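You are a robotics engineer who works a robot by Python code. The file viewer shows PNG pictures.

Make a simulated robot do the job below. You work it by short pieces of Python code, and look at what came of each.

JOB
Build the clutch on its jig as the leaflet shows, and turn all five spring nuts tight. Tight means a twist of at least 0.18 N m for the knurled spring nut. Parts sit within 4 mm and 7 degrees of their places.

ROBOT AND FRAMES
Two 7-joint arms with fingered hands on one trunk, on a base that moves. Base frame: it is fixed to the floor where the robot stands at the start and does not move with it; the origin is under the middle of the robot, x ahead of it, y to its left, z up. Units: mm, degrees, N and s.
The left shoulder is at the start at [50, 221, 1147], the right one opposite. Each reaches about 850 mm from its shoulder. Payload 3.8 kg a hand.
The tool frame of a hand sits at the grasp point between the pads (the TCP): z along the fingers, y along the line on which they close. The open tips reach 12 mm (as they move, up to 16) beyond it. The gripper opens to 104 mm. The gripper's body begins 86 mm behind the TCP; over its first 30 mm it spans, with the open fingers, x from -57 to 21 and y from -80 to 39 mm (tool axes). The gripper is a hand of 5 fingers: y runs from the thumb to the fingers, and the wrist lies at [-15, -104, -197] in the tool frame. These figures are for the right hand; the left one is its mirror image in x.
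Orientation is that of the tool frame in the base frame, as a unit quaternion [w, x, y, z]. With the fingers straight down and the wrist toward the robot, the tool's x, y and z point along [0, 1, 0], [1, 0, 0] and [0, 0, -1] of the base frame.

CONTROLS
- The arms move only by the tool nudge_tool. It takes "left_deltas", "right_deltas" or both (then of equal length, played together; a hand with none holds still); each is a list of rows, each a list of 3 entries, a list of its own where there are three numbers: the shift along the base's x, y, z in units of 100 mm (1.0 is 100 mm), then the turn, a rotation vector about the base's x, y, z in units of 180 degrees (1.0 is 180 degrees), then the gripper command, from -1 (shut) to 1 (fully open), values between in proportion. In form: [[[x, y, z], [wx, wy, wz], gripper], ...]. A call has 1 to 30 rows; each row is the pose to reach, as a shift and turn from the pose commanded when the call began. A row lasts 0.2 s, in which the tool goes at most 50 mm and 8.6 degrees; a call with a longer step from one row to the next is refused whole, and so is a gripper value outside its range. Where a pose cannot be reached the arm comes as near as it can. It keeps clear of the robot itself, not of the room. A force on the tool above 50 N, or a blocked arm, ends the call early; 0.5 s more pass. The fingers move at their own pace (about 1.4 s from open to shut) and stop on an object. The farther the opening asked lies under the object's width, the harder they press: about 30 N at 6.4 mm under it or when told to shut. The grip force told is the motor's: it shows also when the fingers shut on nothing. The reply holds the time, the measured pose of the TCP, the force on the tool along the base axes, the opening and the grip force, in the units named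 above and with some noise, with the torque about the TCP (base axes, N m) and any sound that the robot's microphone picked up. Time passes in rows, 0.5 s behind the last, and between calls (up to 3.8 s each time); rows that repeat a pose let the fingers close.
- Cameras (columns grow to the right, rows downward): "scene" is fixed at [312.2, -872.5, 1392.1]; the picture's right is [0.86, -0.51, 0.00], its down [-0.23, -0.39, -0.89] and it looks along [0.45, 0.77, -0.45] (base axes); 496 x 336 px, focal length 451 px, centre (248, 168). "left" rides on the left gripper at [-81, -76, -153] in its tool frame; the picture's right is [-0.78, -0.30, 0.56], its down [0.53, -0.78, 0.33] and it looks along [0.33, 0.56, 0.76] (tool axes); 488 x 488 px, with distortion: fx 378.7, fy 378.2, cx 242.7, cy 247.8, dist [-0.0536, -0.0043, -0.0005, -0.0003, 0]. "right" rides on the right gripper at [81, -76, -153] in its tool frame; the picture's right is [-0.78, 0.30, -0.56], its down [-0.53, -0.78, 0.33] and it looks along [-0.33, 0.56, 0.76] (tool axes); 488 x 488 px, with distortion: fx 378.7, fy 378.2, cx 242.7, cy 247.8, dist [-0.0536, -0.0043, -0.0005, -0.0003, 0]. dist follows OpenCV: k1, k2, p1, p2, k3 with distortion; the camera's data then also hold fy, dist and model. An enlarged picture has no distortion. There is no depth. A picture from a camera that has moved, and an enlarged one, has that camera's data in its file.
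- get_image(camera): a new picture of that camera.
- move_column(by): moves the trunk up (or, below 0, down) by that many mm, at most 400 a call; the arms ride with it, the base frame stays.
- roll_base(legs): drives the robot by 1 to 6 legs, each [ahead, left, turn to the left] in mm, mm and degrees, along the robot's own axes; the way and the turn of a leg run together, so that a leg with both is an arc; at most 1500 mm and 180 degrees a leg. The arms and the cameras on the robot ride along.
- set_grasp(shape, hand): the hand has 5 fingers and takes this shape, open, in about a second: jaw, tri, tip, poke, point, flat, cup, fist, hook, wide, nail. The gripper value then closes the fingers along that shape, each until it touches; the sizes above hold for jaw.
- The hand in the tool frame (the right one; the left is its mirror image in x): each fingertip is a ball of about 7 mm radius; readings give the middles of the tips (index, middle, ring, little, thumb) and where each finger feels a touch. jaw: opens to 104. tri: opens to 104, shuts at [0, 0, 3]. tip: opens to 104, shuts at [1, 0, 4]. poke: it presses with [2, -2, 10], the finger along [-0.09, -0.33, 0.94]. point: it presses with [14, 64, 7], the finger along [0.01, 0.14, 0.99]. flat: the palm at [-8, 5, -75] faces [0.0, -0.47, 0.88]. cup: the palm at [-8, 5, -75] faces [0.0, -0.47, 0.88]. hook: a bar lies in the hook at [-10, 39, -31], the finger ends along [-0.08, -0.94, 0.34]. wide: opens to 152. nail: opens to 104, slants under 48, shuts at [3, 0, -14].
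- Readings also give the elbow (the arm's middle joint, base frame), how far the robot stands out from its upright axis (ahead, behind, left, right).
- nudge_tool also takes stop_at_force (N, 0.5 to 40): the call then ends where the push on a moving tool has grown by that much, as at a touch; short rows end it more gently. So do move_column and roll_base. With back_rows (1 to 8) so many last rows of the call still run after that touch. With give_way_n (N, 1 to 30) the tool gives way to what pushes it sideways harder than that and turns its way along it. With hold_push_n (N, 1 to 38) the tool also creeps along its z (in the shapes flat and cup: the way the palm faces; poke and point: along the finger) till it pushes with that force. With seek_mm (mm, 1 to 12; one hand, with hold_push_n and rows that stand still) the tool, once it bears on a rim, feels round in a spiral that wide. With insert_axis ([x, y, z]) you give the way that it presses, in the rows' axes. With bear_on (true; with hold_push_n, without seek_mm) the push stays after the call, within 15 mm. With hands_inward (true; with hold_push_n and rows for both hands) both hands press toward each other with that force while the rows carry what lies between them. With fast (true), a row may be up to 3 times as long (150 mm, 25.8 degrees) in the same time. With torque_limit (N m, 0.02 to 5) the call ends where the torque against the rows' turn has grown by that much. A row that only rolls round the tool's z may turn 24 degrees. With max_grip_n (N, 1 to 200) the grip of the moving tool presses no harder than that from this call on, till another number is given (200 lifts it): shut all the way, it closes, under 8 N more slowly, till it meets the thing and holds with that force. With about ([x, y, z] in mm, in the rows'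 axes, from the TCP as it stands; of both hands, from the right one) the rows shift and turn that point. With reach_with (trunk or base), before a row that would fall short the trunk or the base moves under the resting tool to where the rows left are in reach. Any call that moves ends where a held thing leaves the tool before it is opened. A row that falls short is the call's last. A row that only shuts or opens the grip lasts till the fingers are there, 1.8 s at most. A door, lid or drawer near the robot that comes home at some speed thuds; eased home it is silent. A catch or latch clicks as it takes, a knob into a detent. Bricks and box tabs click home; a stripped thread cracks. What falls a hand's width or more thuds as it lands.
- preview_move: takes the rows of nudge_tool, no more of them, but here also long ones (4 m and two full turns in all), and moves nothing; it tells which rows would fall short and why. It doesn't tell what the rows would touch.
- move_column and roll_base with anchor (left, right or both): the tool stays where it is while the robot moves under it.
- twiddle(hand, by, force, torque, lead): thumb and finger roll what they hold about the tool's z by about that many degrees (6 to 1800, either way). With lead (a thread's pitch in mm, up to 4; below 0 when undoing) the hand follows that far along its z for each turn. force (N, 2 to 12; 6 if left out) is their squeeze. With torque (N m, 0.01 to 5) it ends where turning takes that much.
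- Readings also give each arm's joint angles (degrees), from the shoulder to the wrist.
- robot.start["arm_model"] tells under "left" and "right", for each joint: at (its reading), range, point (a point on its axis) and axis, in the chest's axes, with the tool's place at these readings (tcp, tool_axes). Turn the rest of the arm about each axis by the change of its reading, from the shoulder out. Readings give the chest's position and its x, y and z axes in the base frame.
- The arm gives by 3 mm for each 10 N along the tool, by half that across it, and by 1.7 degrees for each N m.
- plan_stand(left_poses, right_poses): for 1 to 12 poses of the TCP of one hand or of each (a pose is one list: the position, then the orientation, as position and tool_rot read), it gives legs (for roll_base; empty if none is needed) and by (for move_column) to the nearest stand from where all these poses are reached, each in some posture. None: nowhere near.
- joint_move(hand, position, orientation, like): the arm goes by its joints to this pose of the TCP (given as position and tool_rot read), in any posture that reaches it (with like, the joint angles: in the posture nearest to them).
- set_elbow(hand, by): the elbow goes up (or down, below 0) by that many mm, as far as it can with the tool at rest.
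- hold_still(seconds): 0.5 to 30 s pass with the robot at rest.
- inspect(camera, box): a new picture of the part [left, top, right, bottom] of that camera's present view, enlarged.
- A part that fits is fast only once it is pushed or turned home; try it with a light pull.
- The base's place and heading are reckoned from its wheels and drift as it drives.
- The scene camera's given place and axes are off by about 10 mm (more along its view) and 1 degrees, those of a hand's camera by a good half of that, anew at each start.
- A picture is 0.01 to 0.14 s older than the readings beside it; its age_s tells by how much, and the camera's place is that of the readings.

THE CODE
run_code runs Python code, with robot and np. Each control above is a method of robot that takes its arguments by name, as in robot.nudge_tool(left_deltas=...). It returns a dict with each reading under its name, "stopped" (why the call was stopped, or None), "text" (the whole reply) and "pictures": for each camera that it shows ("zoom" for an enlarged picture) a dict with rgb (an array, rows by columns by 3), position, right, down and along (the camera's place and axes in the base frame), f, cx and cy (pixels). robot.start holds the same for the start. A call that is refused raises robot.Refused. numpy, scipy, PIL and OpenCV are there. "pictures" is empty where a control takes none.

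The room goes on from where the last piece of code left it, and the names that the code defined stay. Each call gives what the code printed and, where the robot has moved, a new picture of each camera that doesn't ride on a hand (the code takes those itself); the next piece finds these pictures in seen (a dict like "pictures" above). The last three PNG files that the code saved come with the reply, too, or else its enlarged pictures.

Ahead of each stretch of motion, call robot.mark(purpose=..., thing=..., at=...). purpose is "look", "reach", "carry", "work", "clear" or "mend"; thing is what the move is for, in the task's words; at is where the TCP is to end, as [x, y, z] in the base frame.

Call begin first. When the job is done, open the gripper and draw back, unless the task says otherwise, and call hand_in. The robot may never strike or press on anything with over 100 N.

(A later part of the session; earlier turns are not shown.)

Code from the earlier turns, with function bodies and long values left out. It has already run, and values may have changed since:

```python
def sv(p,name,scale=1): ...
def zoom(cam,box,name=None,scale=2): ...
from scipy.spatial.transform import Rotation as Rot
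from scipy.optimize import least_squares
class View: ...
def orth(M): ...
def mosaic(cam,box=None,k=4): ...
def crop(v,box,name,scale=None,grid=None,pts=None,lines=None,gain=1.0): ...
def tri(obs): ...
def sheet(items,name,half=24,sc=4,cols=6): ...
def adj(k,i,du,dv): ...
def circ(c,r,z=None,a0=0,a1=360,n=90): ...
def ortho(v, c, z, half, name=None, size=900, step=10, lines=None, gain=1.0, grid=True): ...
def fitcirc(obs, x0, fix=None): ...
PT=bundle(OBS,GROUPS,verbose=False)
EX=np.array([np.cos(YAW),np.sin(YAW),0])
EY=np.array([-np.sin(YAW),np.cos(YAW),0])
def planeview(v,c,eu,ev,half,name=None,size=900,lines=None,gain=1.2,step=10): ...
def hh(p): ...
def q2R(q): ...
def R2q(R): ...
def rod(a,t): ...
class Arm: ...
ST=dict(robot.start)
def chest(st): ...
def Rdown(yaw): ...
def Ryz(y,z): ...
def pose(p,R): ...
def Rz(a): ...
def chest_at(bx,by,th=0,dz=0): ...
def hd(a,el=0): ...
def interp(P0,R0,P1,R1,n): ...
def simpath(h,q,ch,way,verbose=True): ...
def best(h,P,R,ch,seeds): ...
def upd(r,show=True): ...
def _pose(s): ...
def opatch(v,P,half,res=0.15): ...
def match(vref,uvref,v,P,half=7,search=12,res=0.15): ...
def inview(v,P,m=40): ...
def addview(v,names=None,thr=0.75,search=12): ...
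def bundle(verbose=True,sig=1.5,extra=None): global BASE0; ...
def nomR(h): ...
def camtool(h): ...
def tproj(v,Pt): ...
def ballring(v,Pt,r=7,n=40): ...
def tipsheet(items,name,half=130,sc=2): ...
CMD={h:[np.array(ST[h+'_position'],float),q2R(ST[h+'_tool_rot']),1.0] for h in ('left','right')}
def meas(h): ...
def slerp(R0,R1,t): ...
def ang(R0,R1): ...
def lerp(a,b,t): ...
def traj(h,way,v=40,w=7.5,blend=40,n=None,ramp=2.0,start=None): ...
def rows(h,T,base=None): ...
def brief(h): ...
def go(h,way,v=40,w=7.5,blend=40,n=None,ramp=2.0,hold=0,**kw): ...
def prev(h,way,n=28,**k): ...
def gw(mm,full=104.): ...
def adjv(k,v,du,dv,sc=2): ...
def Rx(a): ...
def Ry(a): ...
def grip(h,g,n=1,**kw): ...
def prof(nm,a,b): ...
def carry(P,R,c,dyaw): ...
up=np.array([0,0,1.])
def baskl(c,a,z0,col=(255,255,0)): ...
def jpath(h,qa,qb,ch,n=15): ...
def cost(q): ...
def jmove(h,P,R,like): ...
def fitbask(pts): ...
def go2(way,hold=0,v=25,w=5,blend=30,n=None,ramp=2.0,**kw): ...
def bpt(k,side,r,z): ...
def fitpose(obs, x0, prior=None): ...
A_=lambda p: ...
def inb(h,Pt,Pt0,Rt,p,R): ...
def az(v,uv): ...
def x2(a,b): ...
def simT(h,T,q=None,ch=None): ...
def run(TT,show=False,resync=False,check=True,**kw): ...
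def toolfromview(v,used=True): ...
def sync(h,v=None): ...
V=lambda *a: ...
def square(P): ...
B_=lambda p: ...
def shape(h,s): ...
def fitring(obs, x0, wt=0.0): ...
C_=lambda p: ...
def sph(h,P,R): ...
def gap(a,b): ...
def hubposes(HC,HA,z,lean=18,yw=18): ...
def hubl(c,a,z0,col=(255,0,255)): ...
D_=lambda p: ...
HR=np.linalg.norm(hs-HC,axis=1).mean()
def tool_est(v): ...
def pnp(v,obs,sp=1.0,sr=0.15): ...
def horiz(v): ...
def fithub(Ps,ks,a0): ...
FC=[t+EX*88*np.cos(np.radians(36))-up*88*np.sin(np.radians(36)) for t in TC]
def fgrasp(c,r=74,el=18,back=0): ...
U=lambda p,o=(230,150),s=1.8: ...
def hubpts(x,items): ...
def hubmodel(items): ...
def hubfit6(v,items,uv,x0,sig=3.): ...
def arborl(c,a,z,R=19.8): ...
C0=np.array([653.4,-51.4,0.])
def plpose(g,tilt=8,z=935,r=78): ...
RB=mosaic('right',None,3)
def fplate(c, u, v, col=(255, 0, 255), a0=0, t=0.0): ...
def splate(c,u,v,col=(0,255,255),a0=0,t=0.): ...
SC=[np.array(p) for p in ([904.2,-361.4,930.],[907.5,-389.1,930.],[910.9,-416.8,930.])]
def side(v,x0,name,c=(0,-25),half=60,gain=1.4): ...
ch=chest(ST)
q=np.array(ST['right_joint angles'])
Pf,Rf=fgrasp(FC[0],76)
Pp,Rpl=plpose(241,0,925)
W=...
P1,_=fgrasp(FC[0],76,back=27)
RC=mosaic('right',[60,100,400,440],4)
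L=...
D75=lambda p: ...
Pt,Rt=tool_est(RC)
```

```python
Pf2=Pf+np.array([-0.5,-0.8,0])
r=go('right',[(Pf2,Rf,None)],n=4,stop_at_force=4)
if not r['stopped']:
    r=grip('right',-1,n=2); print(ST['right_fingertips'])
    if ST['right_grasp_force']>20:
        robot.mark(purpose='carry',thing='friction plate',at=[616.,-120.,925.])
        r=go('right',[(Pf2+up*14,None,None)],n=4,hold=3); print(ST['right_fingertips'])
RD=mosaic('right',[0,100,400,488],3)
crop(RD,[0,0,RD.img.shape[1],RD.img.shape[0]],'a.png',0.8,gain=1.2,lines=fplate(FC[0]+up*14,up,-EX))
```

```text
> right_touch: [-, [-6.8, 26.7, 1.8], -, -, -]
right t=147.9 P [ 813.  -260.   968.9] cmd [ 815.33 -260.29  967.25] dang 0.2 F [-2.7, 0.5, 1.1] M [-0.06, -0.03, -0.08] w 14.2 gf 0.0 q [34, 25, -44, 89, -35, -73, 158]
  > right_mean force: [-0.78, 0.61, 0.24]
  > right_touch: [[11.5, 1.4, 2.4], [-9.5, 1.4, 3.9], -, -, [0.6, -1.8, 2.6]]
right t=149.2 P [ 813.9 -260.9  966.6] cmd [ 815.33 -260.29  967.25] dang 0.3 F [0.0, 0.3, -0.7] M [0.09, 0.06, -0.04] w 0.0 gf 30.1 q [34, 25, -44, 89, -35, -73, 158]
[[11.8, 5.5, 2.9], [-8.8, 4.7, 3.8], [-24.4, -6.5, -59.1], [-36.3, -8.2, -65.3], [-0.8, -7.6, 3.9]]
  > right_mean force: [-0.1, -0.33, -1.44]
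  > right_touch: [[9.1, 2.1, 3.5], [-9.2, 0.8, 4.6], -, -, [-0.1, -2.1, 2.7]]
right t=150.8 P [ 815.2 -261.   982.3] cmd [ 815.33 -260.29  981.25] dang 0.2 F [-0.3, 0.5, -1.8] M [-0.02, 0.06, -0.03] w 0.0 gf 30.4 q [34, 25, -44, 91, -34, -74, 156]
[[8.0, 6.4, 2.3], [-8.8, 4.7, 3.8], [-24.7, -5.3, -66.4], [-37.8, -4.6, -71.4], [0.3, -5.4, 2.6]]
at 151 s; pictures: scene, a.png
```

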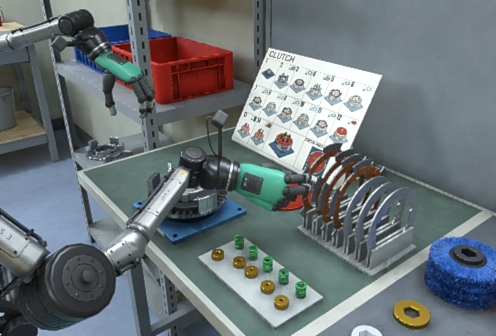

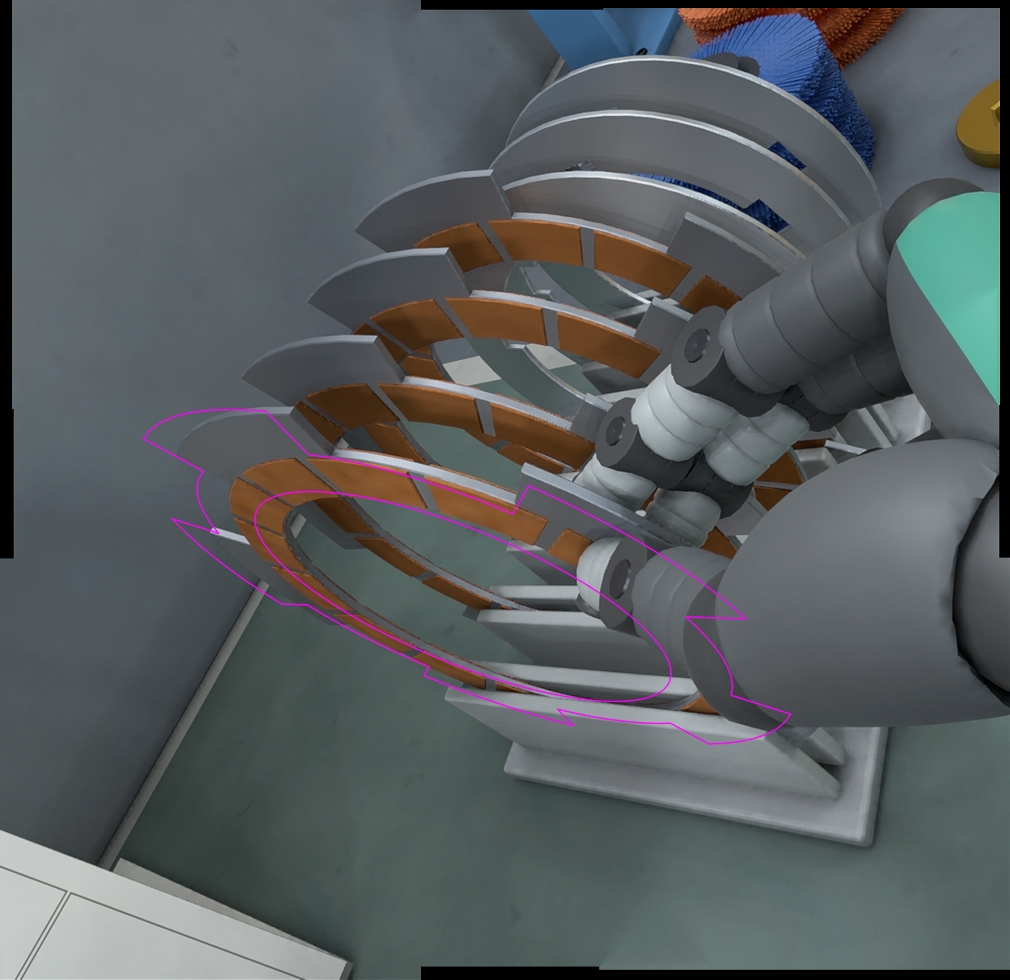

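```python
TW=18.6
def ppt(r,a,t=0.): return np.array([r*np.cos(np.radians(a)),r*np.sin(np.radians(a)),t])
def fitplate(obs,c0,R0_,sp=30.,sr=30.):
    # obs: (view, model point, pixel); model frame: x toward the held tab/notch, z the thumb's face
    def RR(x): return Rot.from_rotvec(np.radians(x[3:])).as_matrix()@R0_
    def f(x):
        R=RR(x); out=[]
        for v,m,uv in obs:
            Pw=c0+x[:3]+R@m; out.append((v.proj(Pw)-uv)*np.linalg.norm(Pw-v.pos0)/v.f/0.3)
        return np.concatenate(out+[x[:3]/sp,x[3:]/sr])
    s=least_squares(f,np.zeros(6),loss='soft_l1',f_scale=2); return c0+s.x[:3],RR(s.x),np.abs(f(s.x)[:-6]).reshape(-1,2).max(1)*0.3
def inhand(c,R,Pt,Rt):
    cl=Rt.T@(c-Pt); Rl=Rt.T@R; u=-Rl[:,0]; n=Rl[:,2]
    pin=R.T@(Pt+Rt@[0,0,3.3]-c)
    print('centre in tool',cl.round(1),'swing %.1f droop %.1f roll %.1f'%(np.degrees(np.arctan2(u[0],u[2])),np.degrees(np.arcsin(u[1])),np.degrees(np.arcsin(Rl[1,1]))),'pinch in plate',pin.round(1))
    return cl,Rl
# plate frame at the rack: x=-tool z, z=-tool y
Rpl0=lambda Rt:np.stack([-Rt[:,2],np.cross(-Rt[:,1],-Rt[:,2]),-Rt[:,1]],1)
Pt,Rt=tool_est(RD); R0_=Rpl0(Rt); print(R0_)
sg=np.sign(R0_[2,1]); print(sg)
obs=[(RD,ppt(88,sg*a,1.2),A_(p)) for a,p in [(TW,(521,476)),(72-TW,(289,414)),(72+TW,(178,450)),(144-TW,(211,535))]]
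c,R,e=fitplate(obs,Pt+Rt[:,2]*79,R0_,sp=10,sr=10); print(c,e); inhand(c,R,Pt,Rt)
crop(RD,[0,0,RD.img.shape[1],RD.img.shape[0]],'a.png',0.8,gain=1.2,lines=fplate(c,R[:,0],R[:,1],t=1.2)+fplate(FC[1],up,-EX,col=(0,255,0)))
```

```text
[[-0.94  0.31 -0.12]
 [-0.12  0.04  0.99]
 [ 0.31  0.95 -0.  ]]
1.0
[ 890.69 -251.7   948.58] [0.14 0.36 0.42 0.19]
centre in tool [-8.6 -0.6 81.7] swing -4.7 droop -1.2 roll 3.2 pinch in plate [78.8  2.   1.2]
at 151 s; pictures: a.png
```

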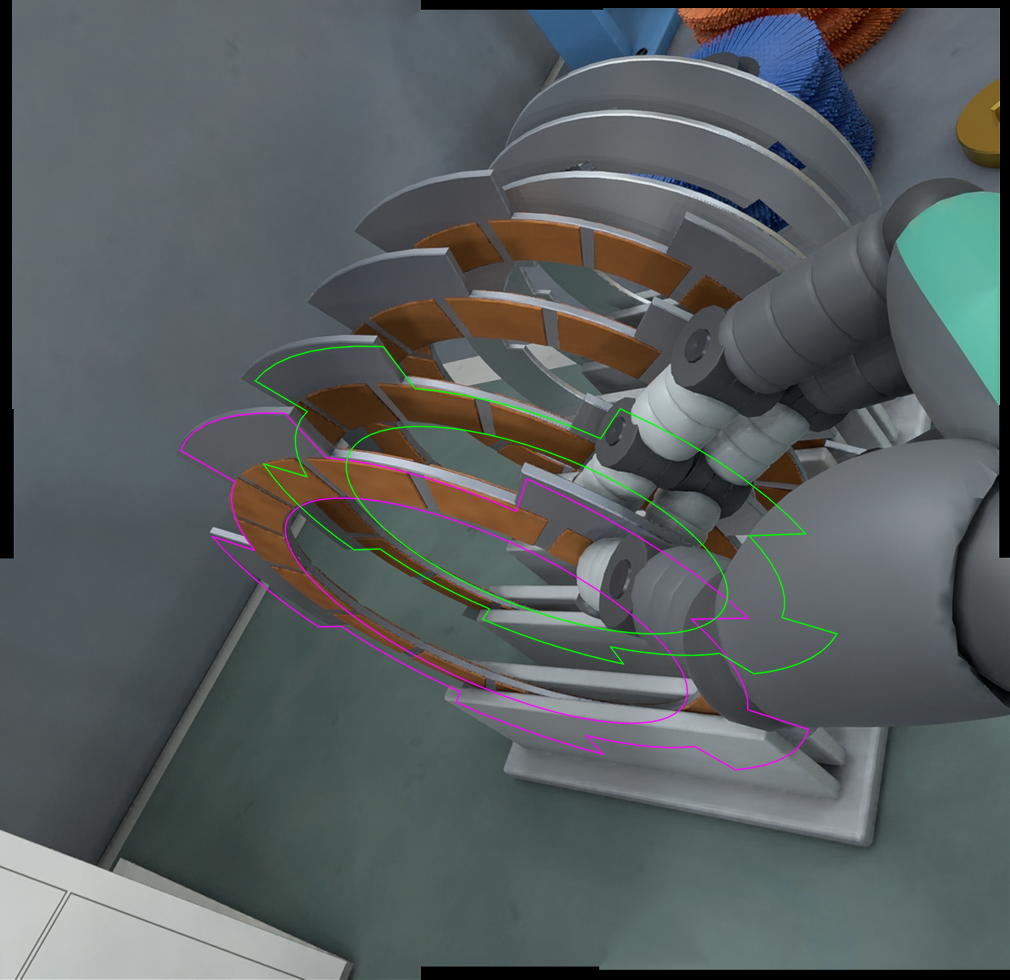

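```python
def platepts(P,R,droop=0,swing=-5,rr=88,d=79):
    a=np.radians(np.arange(0,360,10)); Q=np.stack([rr*np.sin(a),0*a,d+rr*np.cos(a)],1)
    Q=Q@(Rx(-droop)@Ry(swing)).T+[0,0,3.3]; return P+Q@R.T
RACK={'F1':FC[0],'F2':FC[1],'F3':FC[2],'F4':FC[3],'S1':SC[0],'S2':SC[1],'S3':SC[2]}
SLOT=dict(RACK)
def rackclear(Q,left):
    best_=999
    for k in left:
        d=Q-RACK[k]; rr=88 if k[0]=='F' else 73
        rad=np.maximum(0,np.hypot(d@EX,d[:,2])-rr); best_=min(best_,np.hypot(rad,d@EY).min())
    return best_
def wallclear(Q):
    d=Q-FC[0]; u=d@EX; v=d@EY
    return np.linalg.norm(np.stack([np.maximum(0,np.abs(u)-70),np.maximum(0,np.maximum(v-8,-175-v)),np.maximum(0,Q[:,2]-901)],1),axis=1).min()
def jigclear(Q):
    r=np.linalg.norm(Q[:,:2]-C0[:2],axis=1)
    return min(np.hypot(np.maximum(0,r-41),np.maximum(0,Q[:,2]-968)).min(),np.hypot(np.maximum(0,r-90),np.maximum(0,Q[:,2]-928)).min())
def carrycheck(T,left,rr=88,d=79,dmax=35):
    for P,R,g in T:
        k=max(0,-R[2,1]); Qs=[platepts(P,R,dr*k,rr=rr,d=d) for dr in (0,dmax)]; Q=np.vstack(Qs)
        print(P.round(),'rack %.0f wall %.0f jig %.0f'%(rackclear(Q,left),wallclear(Q),jigclear(Q)),end=' | ')
    print(); print(simT('right',T)[:3])
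P,R,_=CMD['right']
Po,Ro=plpose(241,-3,1058)
way=[(P+up*52-EX*22,R,None),([705,-195,1052],slerp(R,Ro,0.5),None),(Po,Ro,None)]
T=traj('right',way,v=24,w=7,blend=25); print(len(T)); carrycheck(T,['F2','F3','F4','S1','S2','S3'])
print(Rx(-30)@[0,0,1])
```

```text
18
[ 813. -261.  987.] rack 27 wall 0 jig 168 | [ 806. -261. 1003.] rack 27 wall 0 jig 167 | [ 796. -261. 1024.] rack 28 wall 3 jig 163 | [ 781. -253. 1036.] rack 36 wall 17 jig 143 | [ 768. -243. 1039.] rack 43 wall 34 jig 119 | [ 755. -234. 1041.] rack 49 wall 51 jig 93 | [ 743. -224. 1044.] rack 57 wall 68 jig 67 | [ 730. -214. 1047.] rack 65 wall 83 jig 43 | [ 718. -205. 1049.] rack 74 wall 97 jig 28 | [ 705. -195. 1052.] rack 86 wall 111 jig 14 | [ 692. -184. 1053.] rack 100 wall 124 jig 5 | [ 679. -173. 1054.] rack 115 wall 136 jig 1 | [ 667. -163. 1055.] rack 132 wall 149 jig 0 | [ 654. -152. 1055.] rack 150 wall 163 jig 0 | [ 641. -141. 1056.] rack 169 wall 180 jig 0 | [ 628. -130. 1057.] rack 189 wall 197 jig 13 | [ 619. -122. 1058.] rack 205 wall 212 jig 24 | [ 616. -120. 1058.] rack 210 wall 216 jig 25 | 
(np.float64(0.007148015844643751), np.float64(15.579204655887708), np.float64(6.673622168690073))
[0.   0.5  0.87]
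at 151 s; pictures: none, as the robot has not moved
```

```python
Rm=Ryz((0,0,-1),hd(48,4)); Pm=np.array([668,-185,1068.])
way=[(P+up*56-EX*22,R,None),(Pm,Rm,None)]
T=traj('right',way,v=22,w=7,blend=22); print(len(T)); carrycheck(T,['F2','F3','F4','S1','S2','S3'],dmax=45)
```

```text
18
[ 813. -261.  986.] rack 27 wall 0 jig 168 | [ 807. -261. 1001.] rack 27 wall 0 jig 167 | [ 799. -262. 1022.] rack 27 wall 1 jig 166 | [ 788. -259. 1038.] rack 27 wall 16 jig 156 | [ 778. -254. 1041.] rack 26 wall 21 jig 137 | [ 769. -248. 1043.] rack 25 wall 30 jig 118 | [ 760. -242. 1045.] rack 23 wall 38 jig 98 | [ 751. -236. 1048.] rack 23 wall 46 jig 79 | [ 742. -231. 1050.] rack 25 wall 53 jig 63 | [ 732. -225. 1052.] rack 29 wall 59 jig 54 | [ 723. -219. 1054.] rack 35 wall 67 jig 44 | [ 714. -214. 1057.] rack 43 wall 74 jig 30 | [ 705. -208. 1059.] rack 54 wall 83 jig 20 | [ 696. -202. 1061.] rack 66 wall 93 jig 16 | [ 686. -196. 1063.] rack 79 wall 104 jig 11 | [ 677. -191. 1066.] rack 94 wall 116 jig 4 | [ 670. -186. 1067.] rack 106 wall 126 jig 4 | [ 668. -185. 1068.] rack 110 wall 130 jig 8 | 
(np.float64(0.007150667007591198), np.float64(17.957995996867083), np.float64(6.361306629391855))
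at 151 s; pictures: none, as the robot has not moved
```

```python
Pm=np.array([668,-190,1070.])
r=go('right',[(P+up*56-EX*22,R,None),(Pm,Rm,None)],v=22,w=7,blend=22,hold=3); print(ST['right_fingertips'])
RE=mosaic('right',None,3)
crop(RE,[0,0,RE.img.shape[1],RE.img.shape[0]],'a.png',0.7,gain=1.2)
```

```text
> right_mean force: [-0.21, 0.33, -1.09]
  > right_touch: [[7.1, 3.6, 4.0], [-8.3, 0.4, 4.2], -, -, [0.0, -2.3, 2.9]]
right t=155.1 P [ 667.6 -189.3 1071.3] cmd [ 668. -190. 1070.] dang 0.4 F [0.7, -0.5, -1.7] M [-0.06, 0.06, -0.02] w 0.0 gf 30.0 q [12, 18, 4, 124, 55, -83, 152]
[[5.6, 7.0, 4.5], [-7.5, 5.3, 3.0], [-24.7, -4.1, -65.9], [-37.8, -4.6, -71.4], [0.3, -5.4, 2.6]]
at 155 s; pictures: scene, a.png
```

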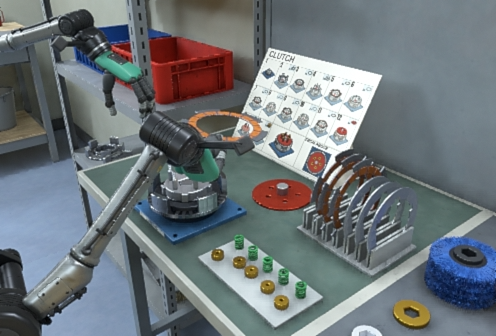

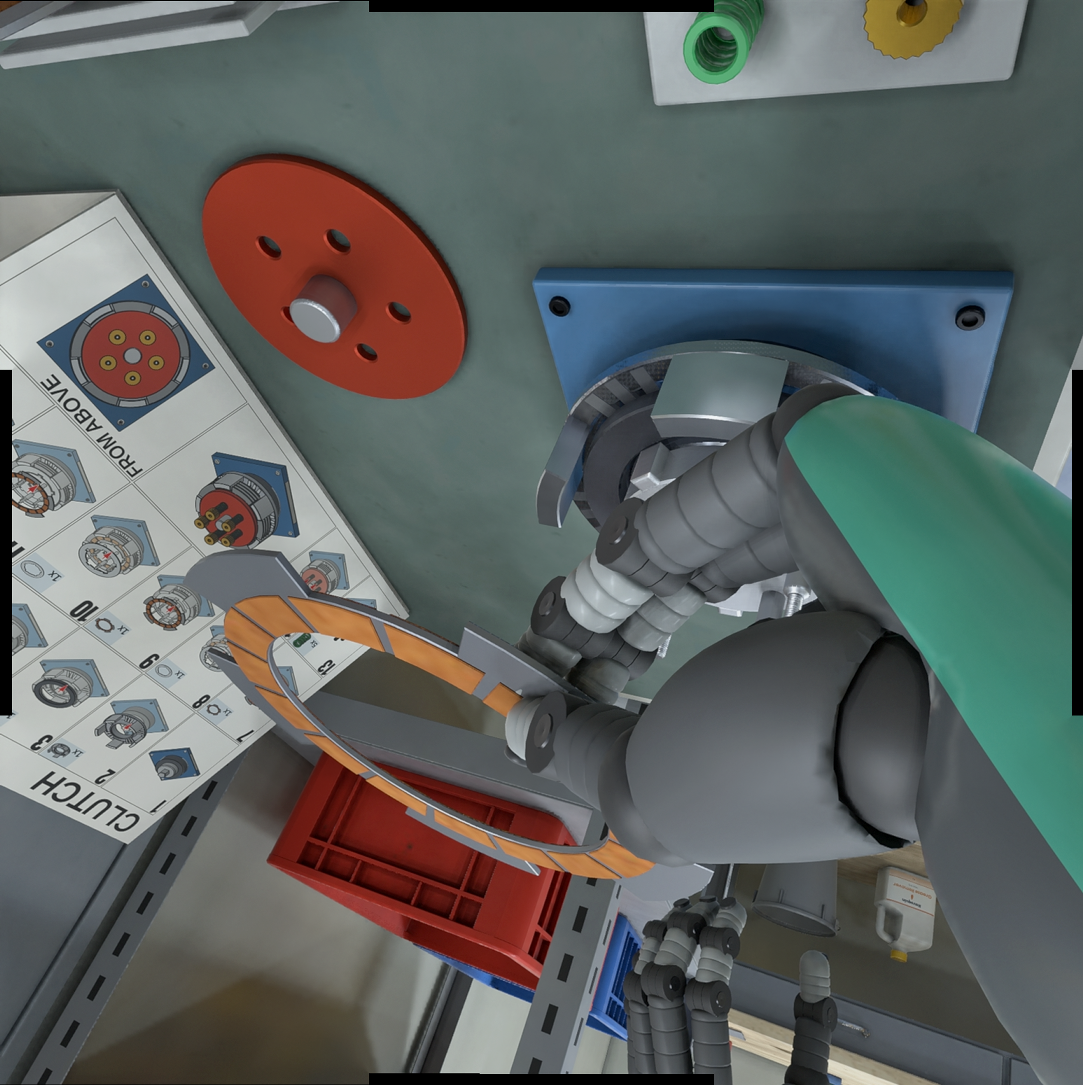

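```python
crop(RE,[230,740,1060,1320],'a.png',1.5,gain=1.2)
```

```text
at 155 s; pictures: a.png
```

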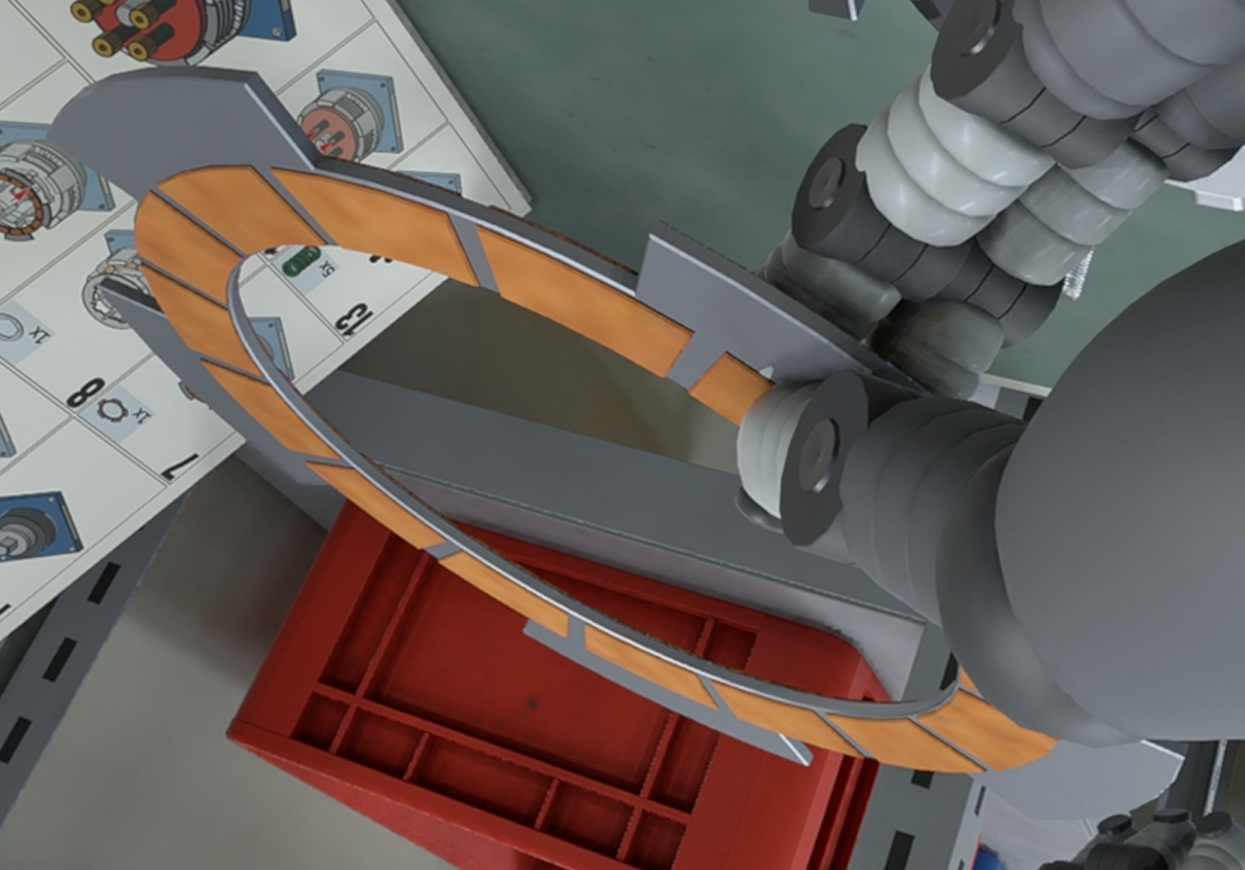

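```python
Pt,Rt=tool_est(RE); R0_=Rpl0(Rt)
o=(230,740)
def fobs(v,L,o,s): return [(v,ppt(r,72*k+sgn*TW,1.2),U(p,o,s)) for k,sgn,r,p in L]
L=[(0,1,88,(651,236)),(1,-1,88,(246,85)),(1,1,88,(47,140)),(2,-1,88,(101,289)),(3,-1,88,(523,632)),(3,1,88,(808,765)),(4,1,88,(1183,760)),(0,1,73,(636,291)),(1,-1,73,(310,166))]
for TW in (18.2,18.6,19.0,19.4):
    c,R,e=fitplate(fobs(RE,L,o,1.5),Pt+Rt[:,2]*79,R0_); print(TW,c,e.round(2)); cl,Rl=inhand(c,R,Pt,Rt)
TW=18.6
c,R,e=fitplate(fobs(RE,L,o,1.5),Pt+Rt[:,2]*79,R0_); cl,Rl=inhand(c,R,Pt,Rt)
crop(RE,[230,740,1060,1320],'a.png',1.5,gain=1.2,lines=fplate(c,R[:,0],R[:,1],t=1.2))
```

```text
18.2 [ 713.7  -127.85 1073.22] [1.1  1.84 1.32 0.49 2.07 1.57 0.27 0.77 0.7 ]
centre in tool [-7.3  5.1 76.8] swing -4.7 droop 2.7 roll 7.4 pinch in plate [74.   1.1  1.8]
18.6 [ 713.65 -127.71 1073.27] [0.61 1.31 0.97 0.23 1.53 0.99 0.19 0.61 0.36]
centre in tool [-7.5  5.1 76.8] swing -4.7 droop 2.7 roll 7.3 pinch in plate [74.1  1.2  1.7]
19.0 [ 713.6  -127.57 1073.33] [0.21 0.72 0.61 0.03 0.91 0.47 0.29 0.55 0.62]
centre in tool [-7.6  5.  76.9] swing -4.6 droop 2.7 roll 7.3 pinch in plate [74.1  1.5  1.7]
19.4 [ 713.54 -127.46 1073.38] [0.17 0.1  0.29 0.32 0.23 0.17 0.37 0.47 0.83]
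centre in tool [-7.7  5.  76.9] swing -4.5 droop 2.7 roll 7.3 pinch in plate [74.2  1.7  1.6]
centre in tool [-7.5  5.1 76.8] swing -4.7 droop 2.7 roll 7.3 pinch in plate [74.1  1.2  1.7]
at 155 s; pictures: a.png
```

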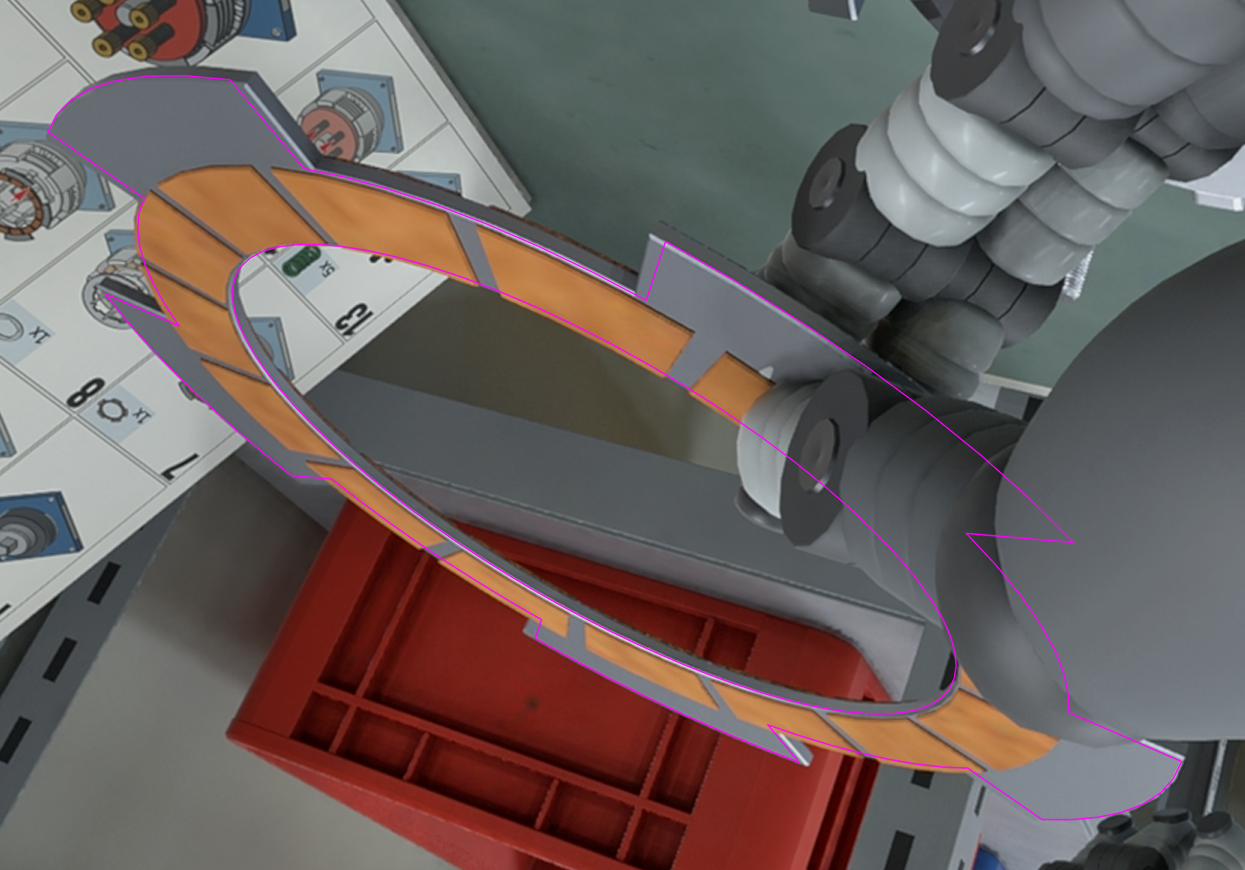

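```python
TW=19.5
def fplate(c,u,v,col=(255,0,255),a0=0,t=0.):
    n=np.cross(u,v); E=lambda r,a:c+n*t+r*(np.cos(np.radians(a))[:,None]*u+np.sin(np.radians(a))[:,None]*v)
    o=[]
    for k in range(5): o+=[E(88,np.linspace(-TW,TW,8)+72*k+a0),E(73,np.linspace(TW,72-TW,8)+72*k+a0)]
    o=np.vstack(o); return [(np.vstack([o,o[:1]]),col),(E(57.5,np.linspace(0,360,73)),col)]
c,R,e=fitplate(fobs(RE,L,o,1.5),Pt+Rt[:,2]*79,R0_); cl,Rl=inhand(c,R,Pt,Rt)
def plateR(az=240.8,tilt=0.):
    x=hd(az,tilt); y=hd(az+90); return np.stack([x,y,np.cross(x,y)],1)
def toolfor(c,Rp,cl,Rl):
    Rt=Rp@Rl.T; return np.array(c)-Rt@cl,Rt
Rp3=plateR(240.8,3)
Ph,Rh=toolfor(C0+up*1003,Rp3,cl,Rl); Pl,_=toolfor(C0+up*942,Rp3,cl,Rl); print(Ph,Pl,Rh)
T=traj('right',[(Ph,Rh,None),(Pl,Rh,None)],v=20,w=5,blend=18); print(len(T),simT('right',T)[:3]); print(np.array([t[0]+t[1]@cl for t in T]).round())
robot.mark(purpose='carry',thing='friction plate',at=[float(a) for a in Pl-up*15])
r=run({'right':T+[T[-1]]})
LJ=mosaic('left',[220,40,460,290],5)
RF=mosaic('right',[60,180,400,440],4)
c1=Pl+Rh@cl
crop(LJ,[0,0,LJ.img.shape[1],LJ.img.shape[0]],'a.png',0.85,gain=1.2,lines=fplate(c1,Rp3[:,0],Rp3[:,1],t=1.2))
crop(RF,[0,0,RF.img.shape[1],RF.img.shape[0]],'b.png',0.85,gain=1.2,lines=fplate(c1,Rp3[:,0],Rp3[:,1],t=1.2))
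```

```text
centre in tool [-7.8  4.9 76.9] swing -4.5 droop 2.7 roll 7.3 pinch in plate [74.2  1.8  1.6]
[ 617.05 -119.6  1008.49] [ 617.05 -119.6   947.49] [[ 0.83  0.11  0.55]
 [-0.55 -0.07  0.84]
 [ 0.13 -0.99  0.01]]
11 (np.float64(0.0044159749254919795), np.float64(15.116343134609593), np.float64(2.6593556196163775))
[[ 711. -124. 1068.]
 [ 703. -114. 1059.]
 [ 693. -101. 1047.]
 [ 683.  -88. 1036.]
 [ 672.  -75. 1024.]
 [ 662.  -62. 1012.]
 [ 655.  -53.  997.]
 [ 653.  -51.  979.]
 [ 653.  -51.  960.]
 [ 653.  -51.  947.]
 [ 653.  -51.  942.]]
  > right_touch: [[3.7, 4.2, 4.0], [-7.4, 2.1, 4.6], -, -, [-0.7, -0.9, 2.5]]
right t=158.0 P [ 616.5 -119.4  948.5] cmd [ 617.05 -119.6   947.49] dang 0.2 F [-0.7, 0.2, -0.3] M [-0.07, 0.03, -0.01] w 0.0 gf 29.6 q [-4, 17, -8, 123, 47, -67, 137]
at 158 s; pictures: scene, a.png, b.png
```

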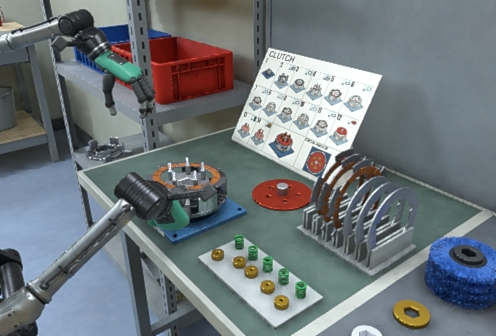

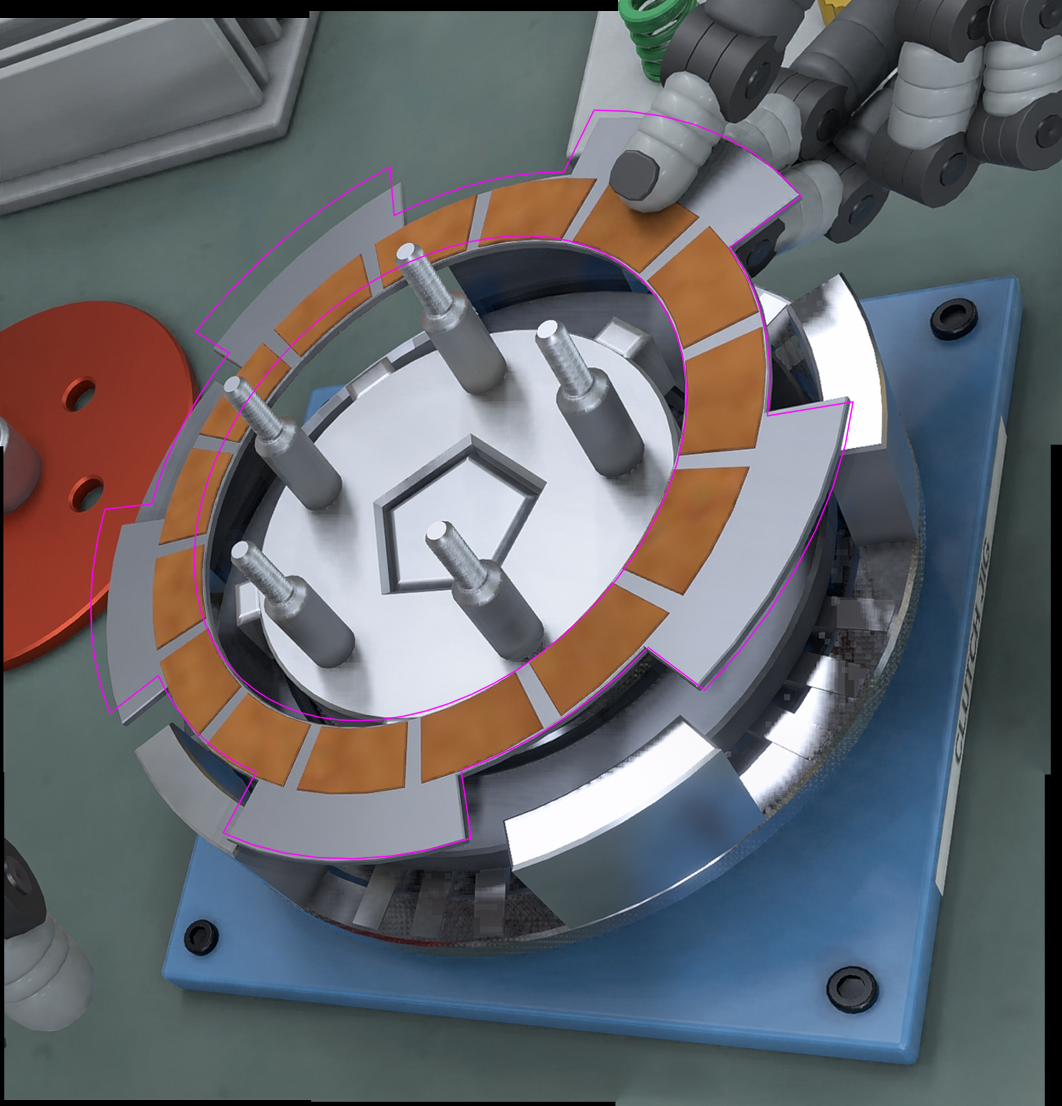

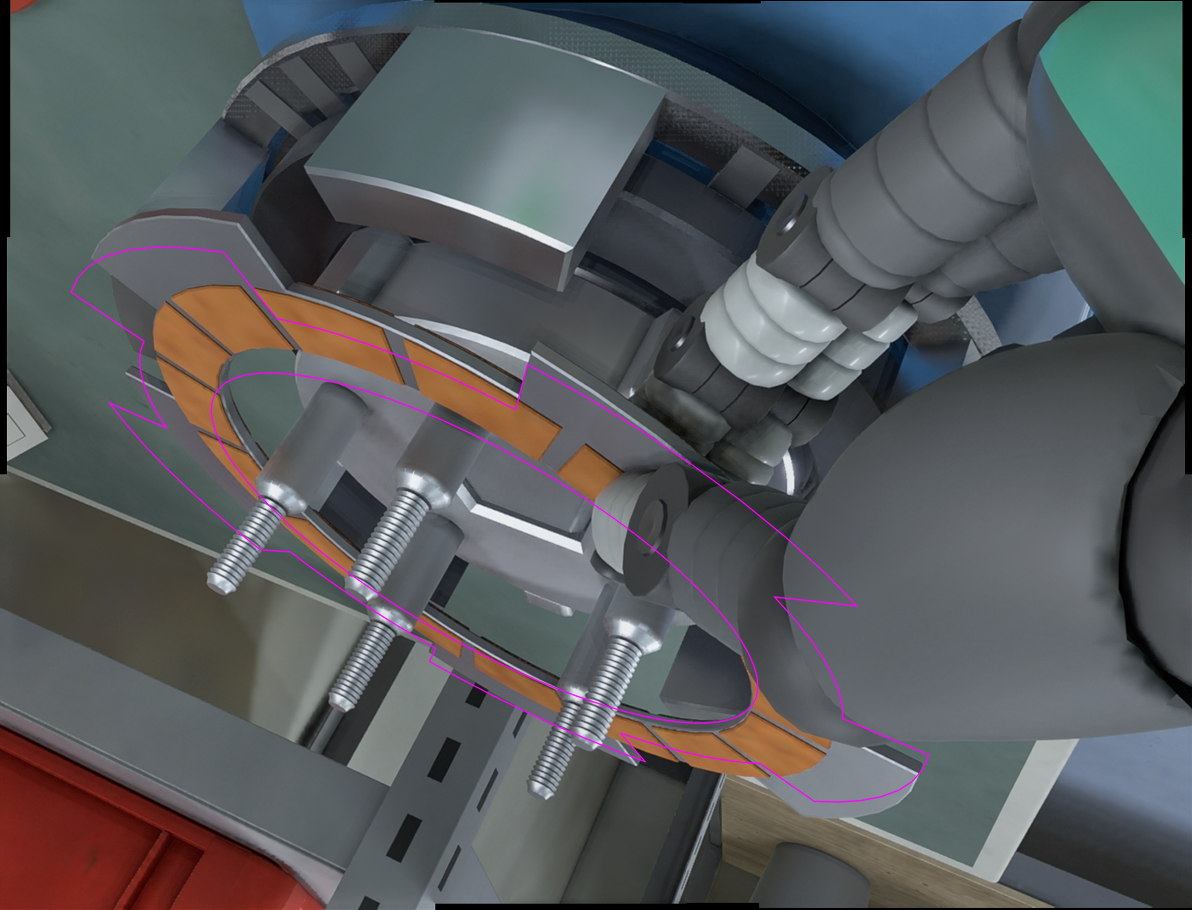

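```python
TIP=lambda k:C0+hd(61+72*k)*HR+up*967.3
S85=lambda p:np.array(p,float)/0.85
def calib(v,obs,sp=1.0,sr=0.15):
    d=pnp(v,obs,sp,sr); print('cam',d.round(2),np.round([np.linalg.norm(v.proj(P)-uv)*np.linalg.norm(P-v.pos0)/v.f for P,uv in obs],2))
calib(LJ,[(TIP(k),S85(p)) for k,p in [(0,(240,549)),(1,(435,528)),(2,(546,327)),(3,(406,249)),(4,(231,383))]]+[(PT['jC'],S85((953,317))),(PT['jD'],S85((852,988))),(PT['jA'],S85((201,936)))])
calib(RF,[(TIP(k),S85(p)) for k,p in [(4,(221,586)),(3,(360,591)),(0,(341,705)),(2,(588,742)),(1,(542,793))]])
def fob(v,L,f,r=88): return [(v,ppt(r,72*k+sgn*TW,1.2),f(p)) for k,sgn,p in L]
def report(c,R):
    n=R[:,2]; az=np.degrees(np.arctan2(R[1,0],R[0,0]))%360
    print('centre-C0',(c-C0).round(2),'az %.2f tilt %.1f roll %.1f'%(az,np.degrees(np.arcsin(R[2,0])),np.degrees(np.arcsin(R[2,1]))))
for rr in (87,88,89):
    obs=fob(LJ,[(0,1,(599,118)),(0,-1,(800,195)),(4,1,(847,399)),(4,-1,(699,684)),(3,1,(464,838)),(3,-1,(231,834)),(2,1,(122,721)),(2,-1,(122,525)),(1,1,(213,349)),(1,-1,(401,184))],S85,rr)+fob(RF,[(0,1,(532,352)),(1,-1,(238,225)),(1,1,(93,257)),(2,-1,(125,374)),(3,1,(637,765)),(4,1,(922,771))],S85,rr)
    c,R,e=fitplate(obs,c1,Rp3); print(rr,e.round(1)); report(c,R); cl,Rl=inhand(c,R,*tool_est(RF))
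print(tool_est(RF)[0],CMD['right'][0],ST['right_fingertips'])
```

```text
cam [-0.32  1.74 -2.39 -0.42 -0.12 -0.03] [0.19 0.23 0.3  0.47 0.18 0.71 0.25 1.4 ]
cam [ 0.56  1.09 -1.22 -0.05  0.07 -0.03] [0.06 0.14 0.17 0.13 0.14]
87 [1.  1.4 1.2 1.2 1.3 0.6 0.7 0.9 0.2 0.1 0.4 1.1 1.6 1.4 1.  0.7]
centre-C0 [  0.28  -0.45 938.9 ] az 240.61 tilt 4.2 roll -3.0
centre in tool [-8.6  6.8 75.9] swing -4.4 droop 3.9 roll 9.9 pinch in plate [73.4  2.7  2.4]
88 [0.3 0.5 0.8 0.7 0.4 1.1 0.2 0.5 0.2 0.5 0.5 0.7 0.6 0.7 1.1 0.3]
centre-C0 [  0.39  -0.32 938.77] az 240.57 tilt 4.3 roll -3.1
centre in tool [-8.6  7.  76.1] swing -4.3 droop 3.9 roll 10.1 pinch in plate [73.6  2.7  2.4]
89 [0.2 0.4 0.6 0.9 0.8 1.7 1.  0.8 0.8 0.8 0.7 0.9 0.5 0.8 1.3 1.1]
centre-C0 [  0.59  -0.01 938.57] az 240.54 tilt 4.3 roll -3.3
centre in tool [-8.6  7.2 76.5] swing -4.3 droop 4.0 roll 10.3 pinch in plate [73.9  2.7  2.5]
[ 618.45 -119.6   946.51] [ 617.05 -119.6   947.49] [[2.1, 6.6, 4.0], [-8.2, 4.9, 3.2], [-24.7, -4.1, -65.9], [-37.8, -4.6, -71.4], [-1.3, -5.6, 3.5]]
at 158 s; pictures: none, as the robot has not moved
```

```python
obs=fob(LJ,[(0,1,(599,118)),(0,-1,(800,195)),(4,1,(847,399)),(4,-1,(699,684)),(3,1,(464,838)),(3,-1,(231,834)),(2,1,(122,721)),(2,-1,(122,525)),(1,1,(213,349)),(1,-1,(401,184))],S85)+fob(RF,[(0,1,(532,352)),(1,-1,(238,225)),(1,1,(93,257)),(2,-1,(125,374)),(3,1,(637,765)),(4,1,(922,771))],S85)
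c,R,e=fitplate(obs,c1,Rp3)
Pc,Rc,_=CMD['right']; cl,Rl=Rc.T@(c-Pc),Rc.T@R      # the plate relative to the commanded pose
def lower(zc,tilt,z1,az=240.8,off=(0,0,0),n=7,roll=0.3,**kw):
    Ra=plateR(az,(tilt+np.degrees(np.arcsin(R[2,0])))/2-1)@Rx(roll); Rb=plateR(az,tilt)@Rx(roll)
    a=toolfor(C0+off+up*z1,Ra,cl,Rl); b=toolfor(C0+off+up*zc,Rb,cl,Rl)
    return go('right',[(*a,None),(*b,None)],n=n,w=3,v=10,blend=3,**kw)
r=lower(919.5,9.8,937,off=hd(61)*0.2,stop_at_force=4)
print(ST['right_fingertips'])
LK=mosaic('left',[220,40,460,290],5)
RG=mosaic('right',[60,180,400,440],4)
crop(LK,[0,0,LK.img.shape[1],LK.img.shape[0]],'a.png',0.85,gain=1.2)
crop(RG,[0,0,RG.img.shape[1],RG.img.shape[0]],'b.png',0.85,gain=1.2)
```

```text
> right_touch: [[8.8, 3.4, 4.6], [-9.2, 1.5, 4.4], -, -, [-1.4, -1.1, 2.5]]
right t=159.9 P [ 616.9 -118.3  937.5] cmd [ 617.46 -118.11  935.71] dang 0.1 F [0.2, -1.6, -1.9] M [-0.09, 0.07, 0.0] w 0.0 gf 30.0 q [-2, 18, -10, 124, 40, -70, 138]
[[8.7, 7.3, 3.1], [-9.0, 6.0, 3.4], [-24.7, -4.1, -65.9], [-37.8, -4.6, -71.4], [-0.9, -4.8, 3.3]]
at 160 s; pictures: scene, a.png, b.png
```

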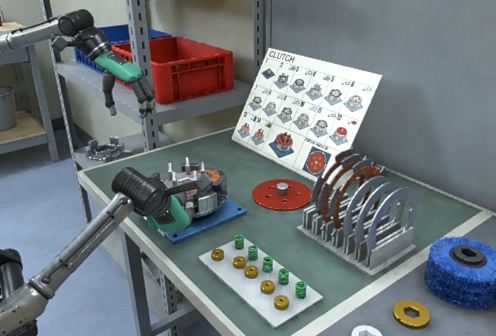

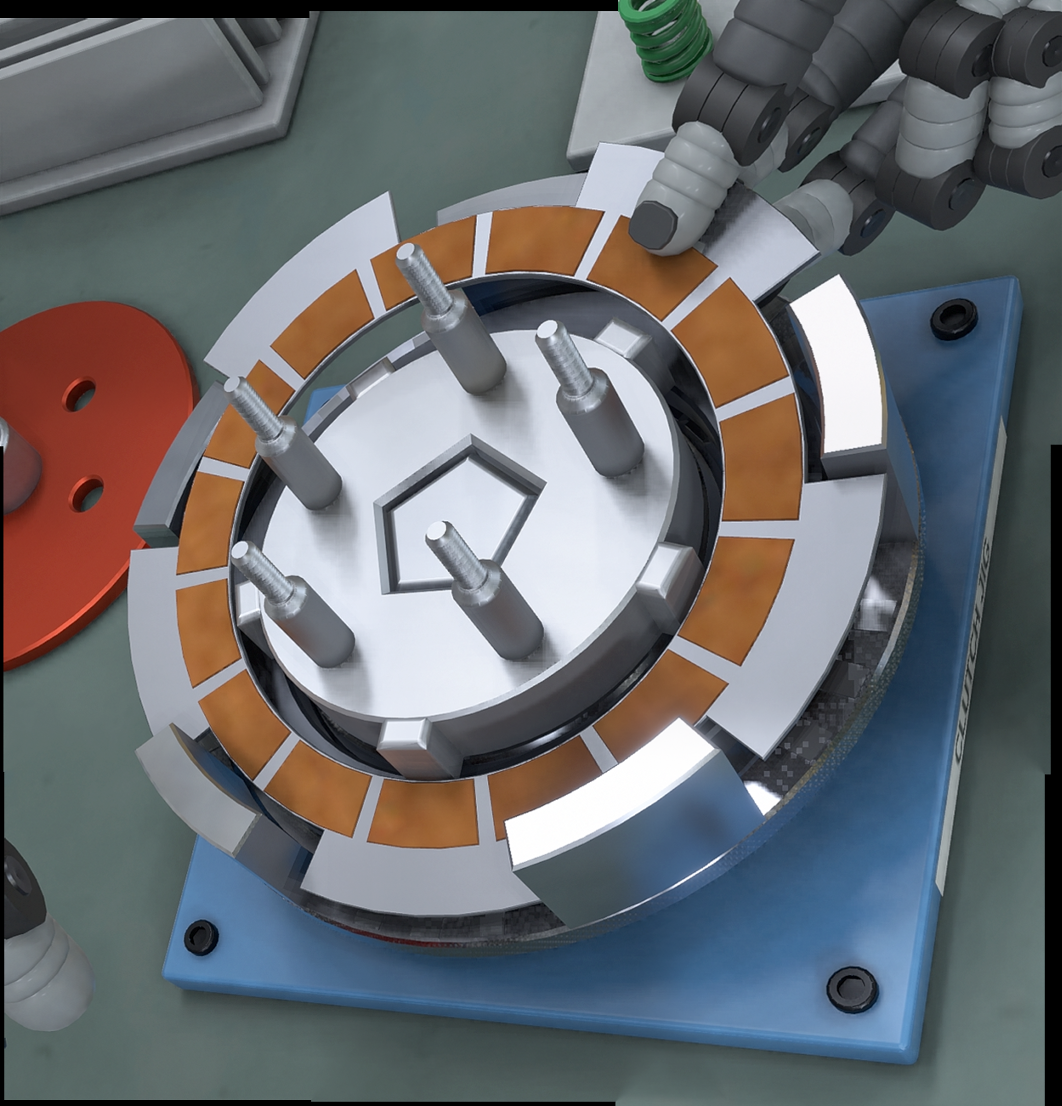

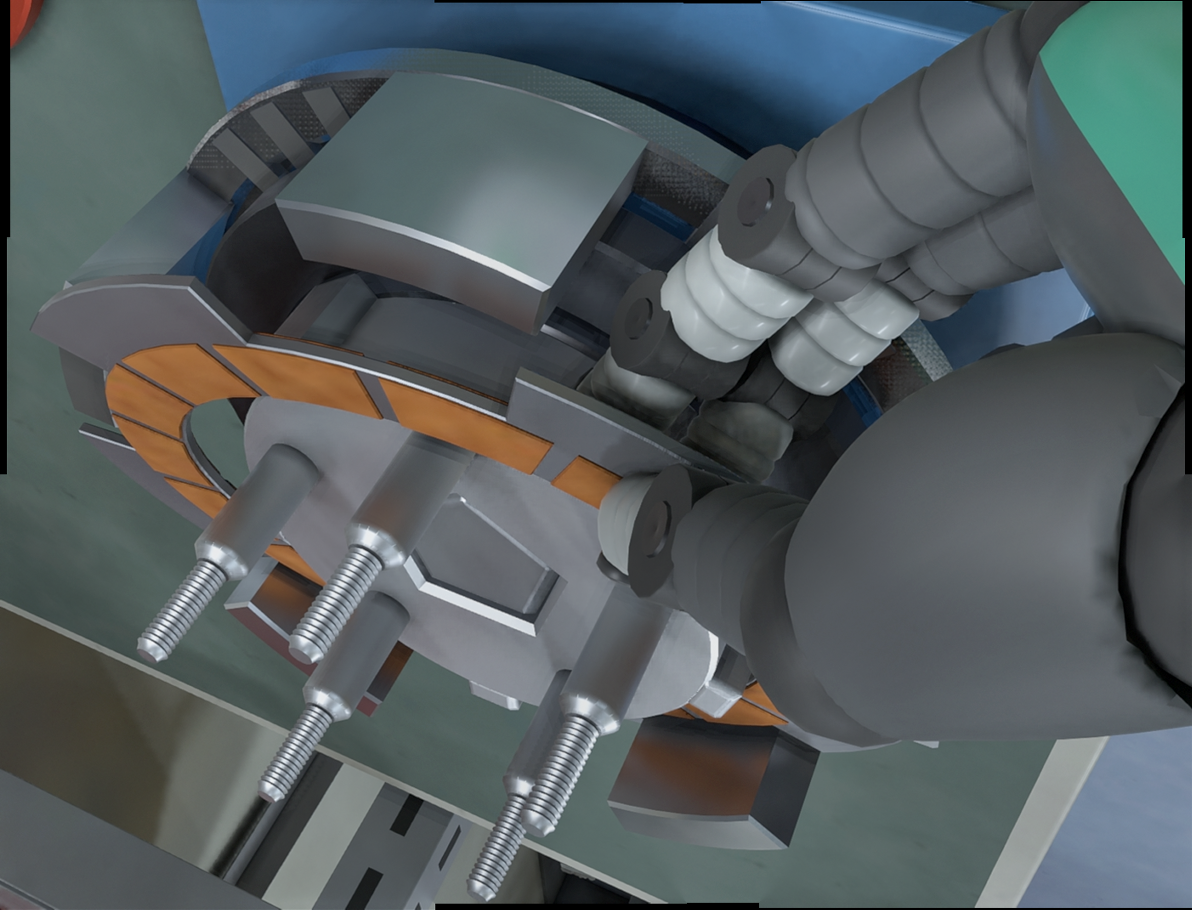

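```python
LK.d=LJ.d.copy(); 
def calibL(v):
    calib(v,[(TIP(k),S85(p)) for k,p in [(0,(240,549)),(1,(435,528)),(2,(546,327)),(3,(406,249)),(4,(231,383))]]+[(PT['jC'],S85((953,317))),(PT['jD'],S85((852,988))),(PT['jA'],S85((201,936)))])
calibL(LK)
calib(RG,[(TIP(k),S85(p)) for k,p in [(4,(150,654)),(3,(303,655)),(0,(270,794)),(2,(539,828)),(1,(481,893))]])
obs=fob(LK,[(0,1,(599,144)),(0,-1,(819,254)),(4,1,(885,475)),(4,-1,(764,757)),(3,-1,(301,887)),(2,-1,(130,550)),(1,1,(204,358)),(1,-1,(388,192))],S85)+fob(RG,[(0,1,(517,377)),(1,-1,(186,285)),(1,1,(30,329)),(2,-1,(79,431)),(4,1,(938,746))],S85)
c,R,e=fitplate(obs,c1,Rp3); print(e.round(1)); report(c,R); inhand(c,R,*tool_est(RG))
def corners(c,R):
    for k in range(5):
        s=''
        for sgn in(-1,1):
            p=c+R@ppt(88,72*k+sgn*TW)-C0; s+=' az %.1f z %.1f |'%(np.degrees(np.arctan2(p[1],p[0]))%360,p[2])
        p=c+R@ppt(57.5,72*k)-C0; print(k,s,'inner r %.1f z %.1f'%(np.hypot(p[0],p[1]),p[2]))
corners(c,R)
```

```text
cam [-0.32  1.83 -2.39 -0.42 -0.12 -0.03] [0.19 0.23 0.3  0.47 0.18 0.72 0.25 1.4 ]
cam [ 0.88  0.24 -1.25  0.16  0.15  0.03] [0.05 0.21 0.06 0.33 0.17]
[0.2 0.4 0.5 0.9 1.  0.5 0.7 0.3 0.2 1.4 2.  2.5 6.8]
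centre-C0 [ -0.56   0.88 922.23] az 241.38 tilt 8.5 roll 9.2
centre in tool [-8.8  5.6 76.8] swing -4.7 droop 2.8 roll 1.1 pinch in plate [74.1  2.8  2.1]
0  az 221.4 z 929.8 | az 260.5 z 939.2 | inner r 56.4 z 930.7
1  az 294.6 z 941.4 | az 334.6 z 936.0 | inner r 55.3 z 933.6
2  az 7.5 z 926.5 | az 45.7 z 913.7 | inner r 57.4 z 920.8
3  az 78.4 z 905.7 | az 117.8 z 903.2 | inner r 57.1 z 909.9
4  az 150.9 z 907.8 | az 189.2 z 919.0 | inner r 57.9 z 916.1
at 160 s; pictures: none, as the robot has not moved
```

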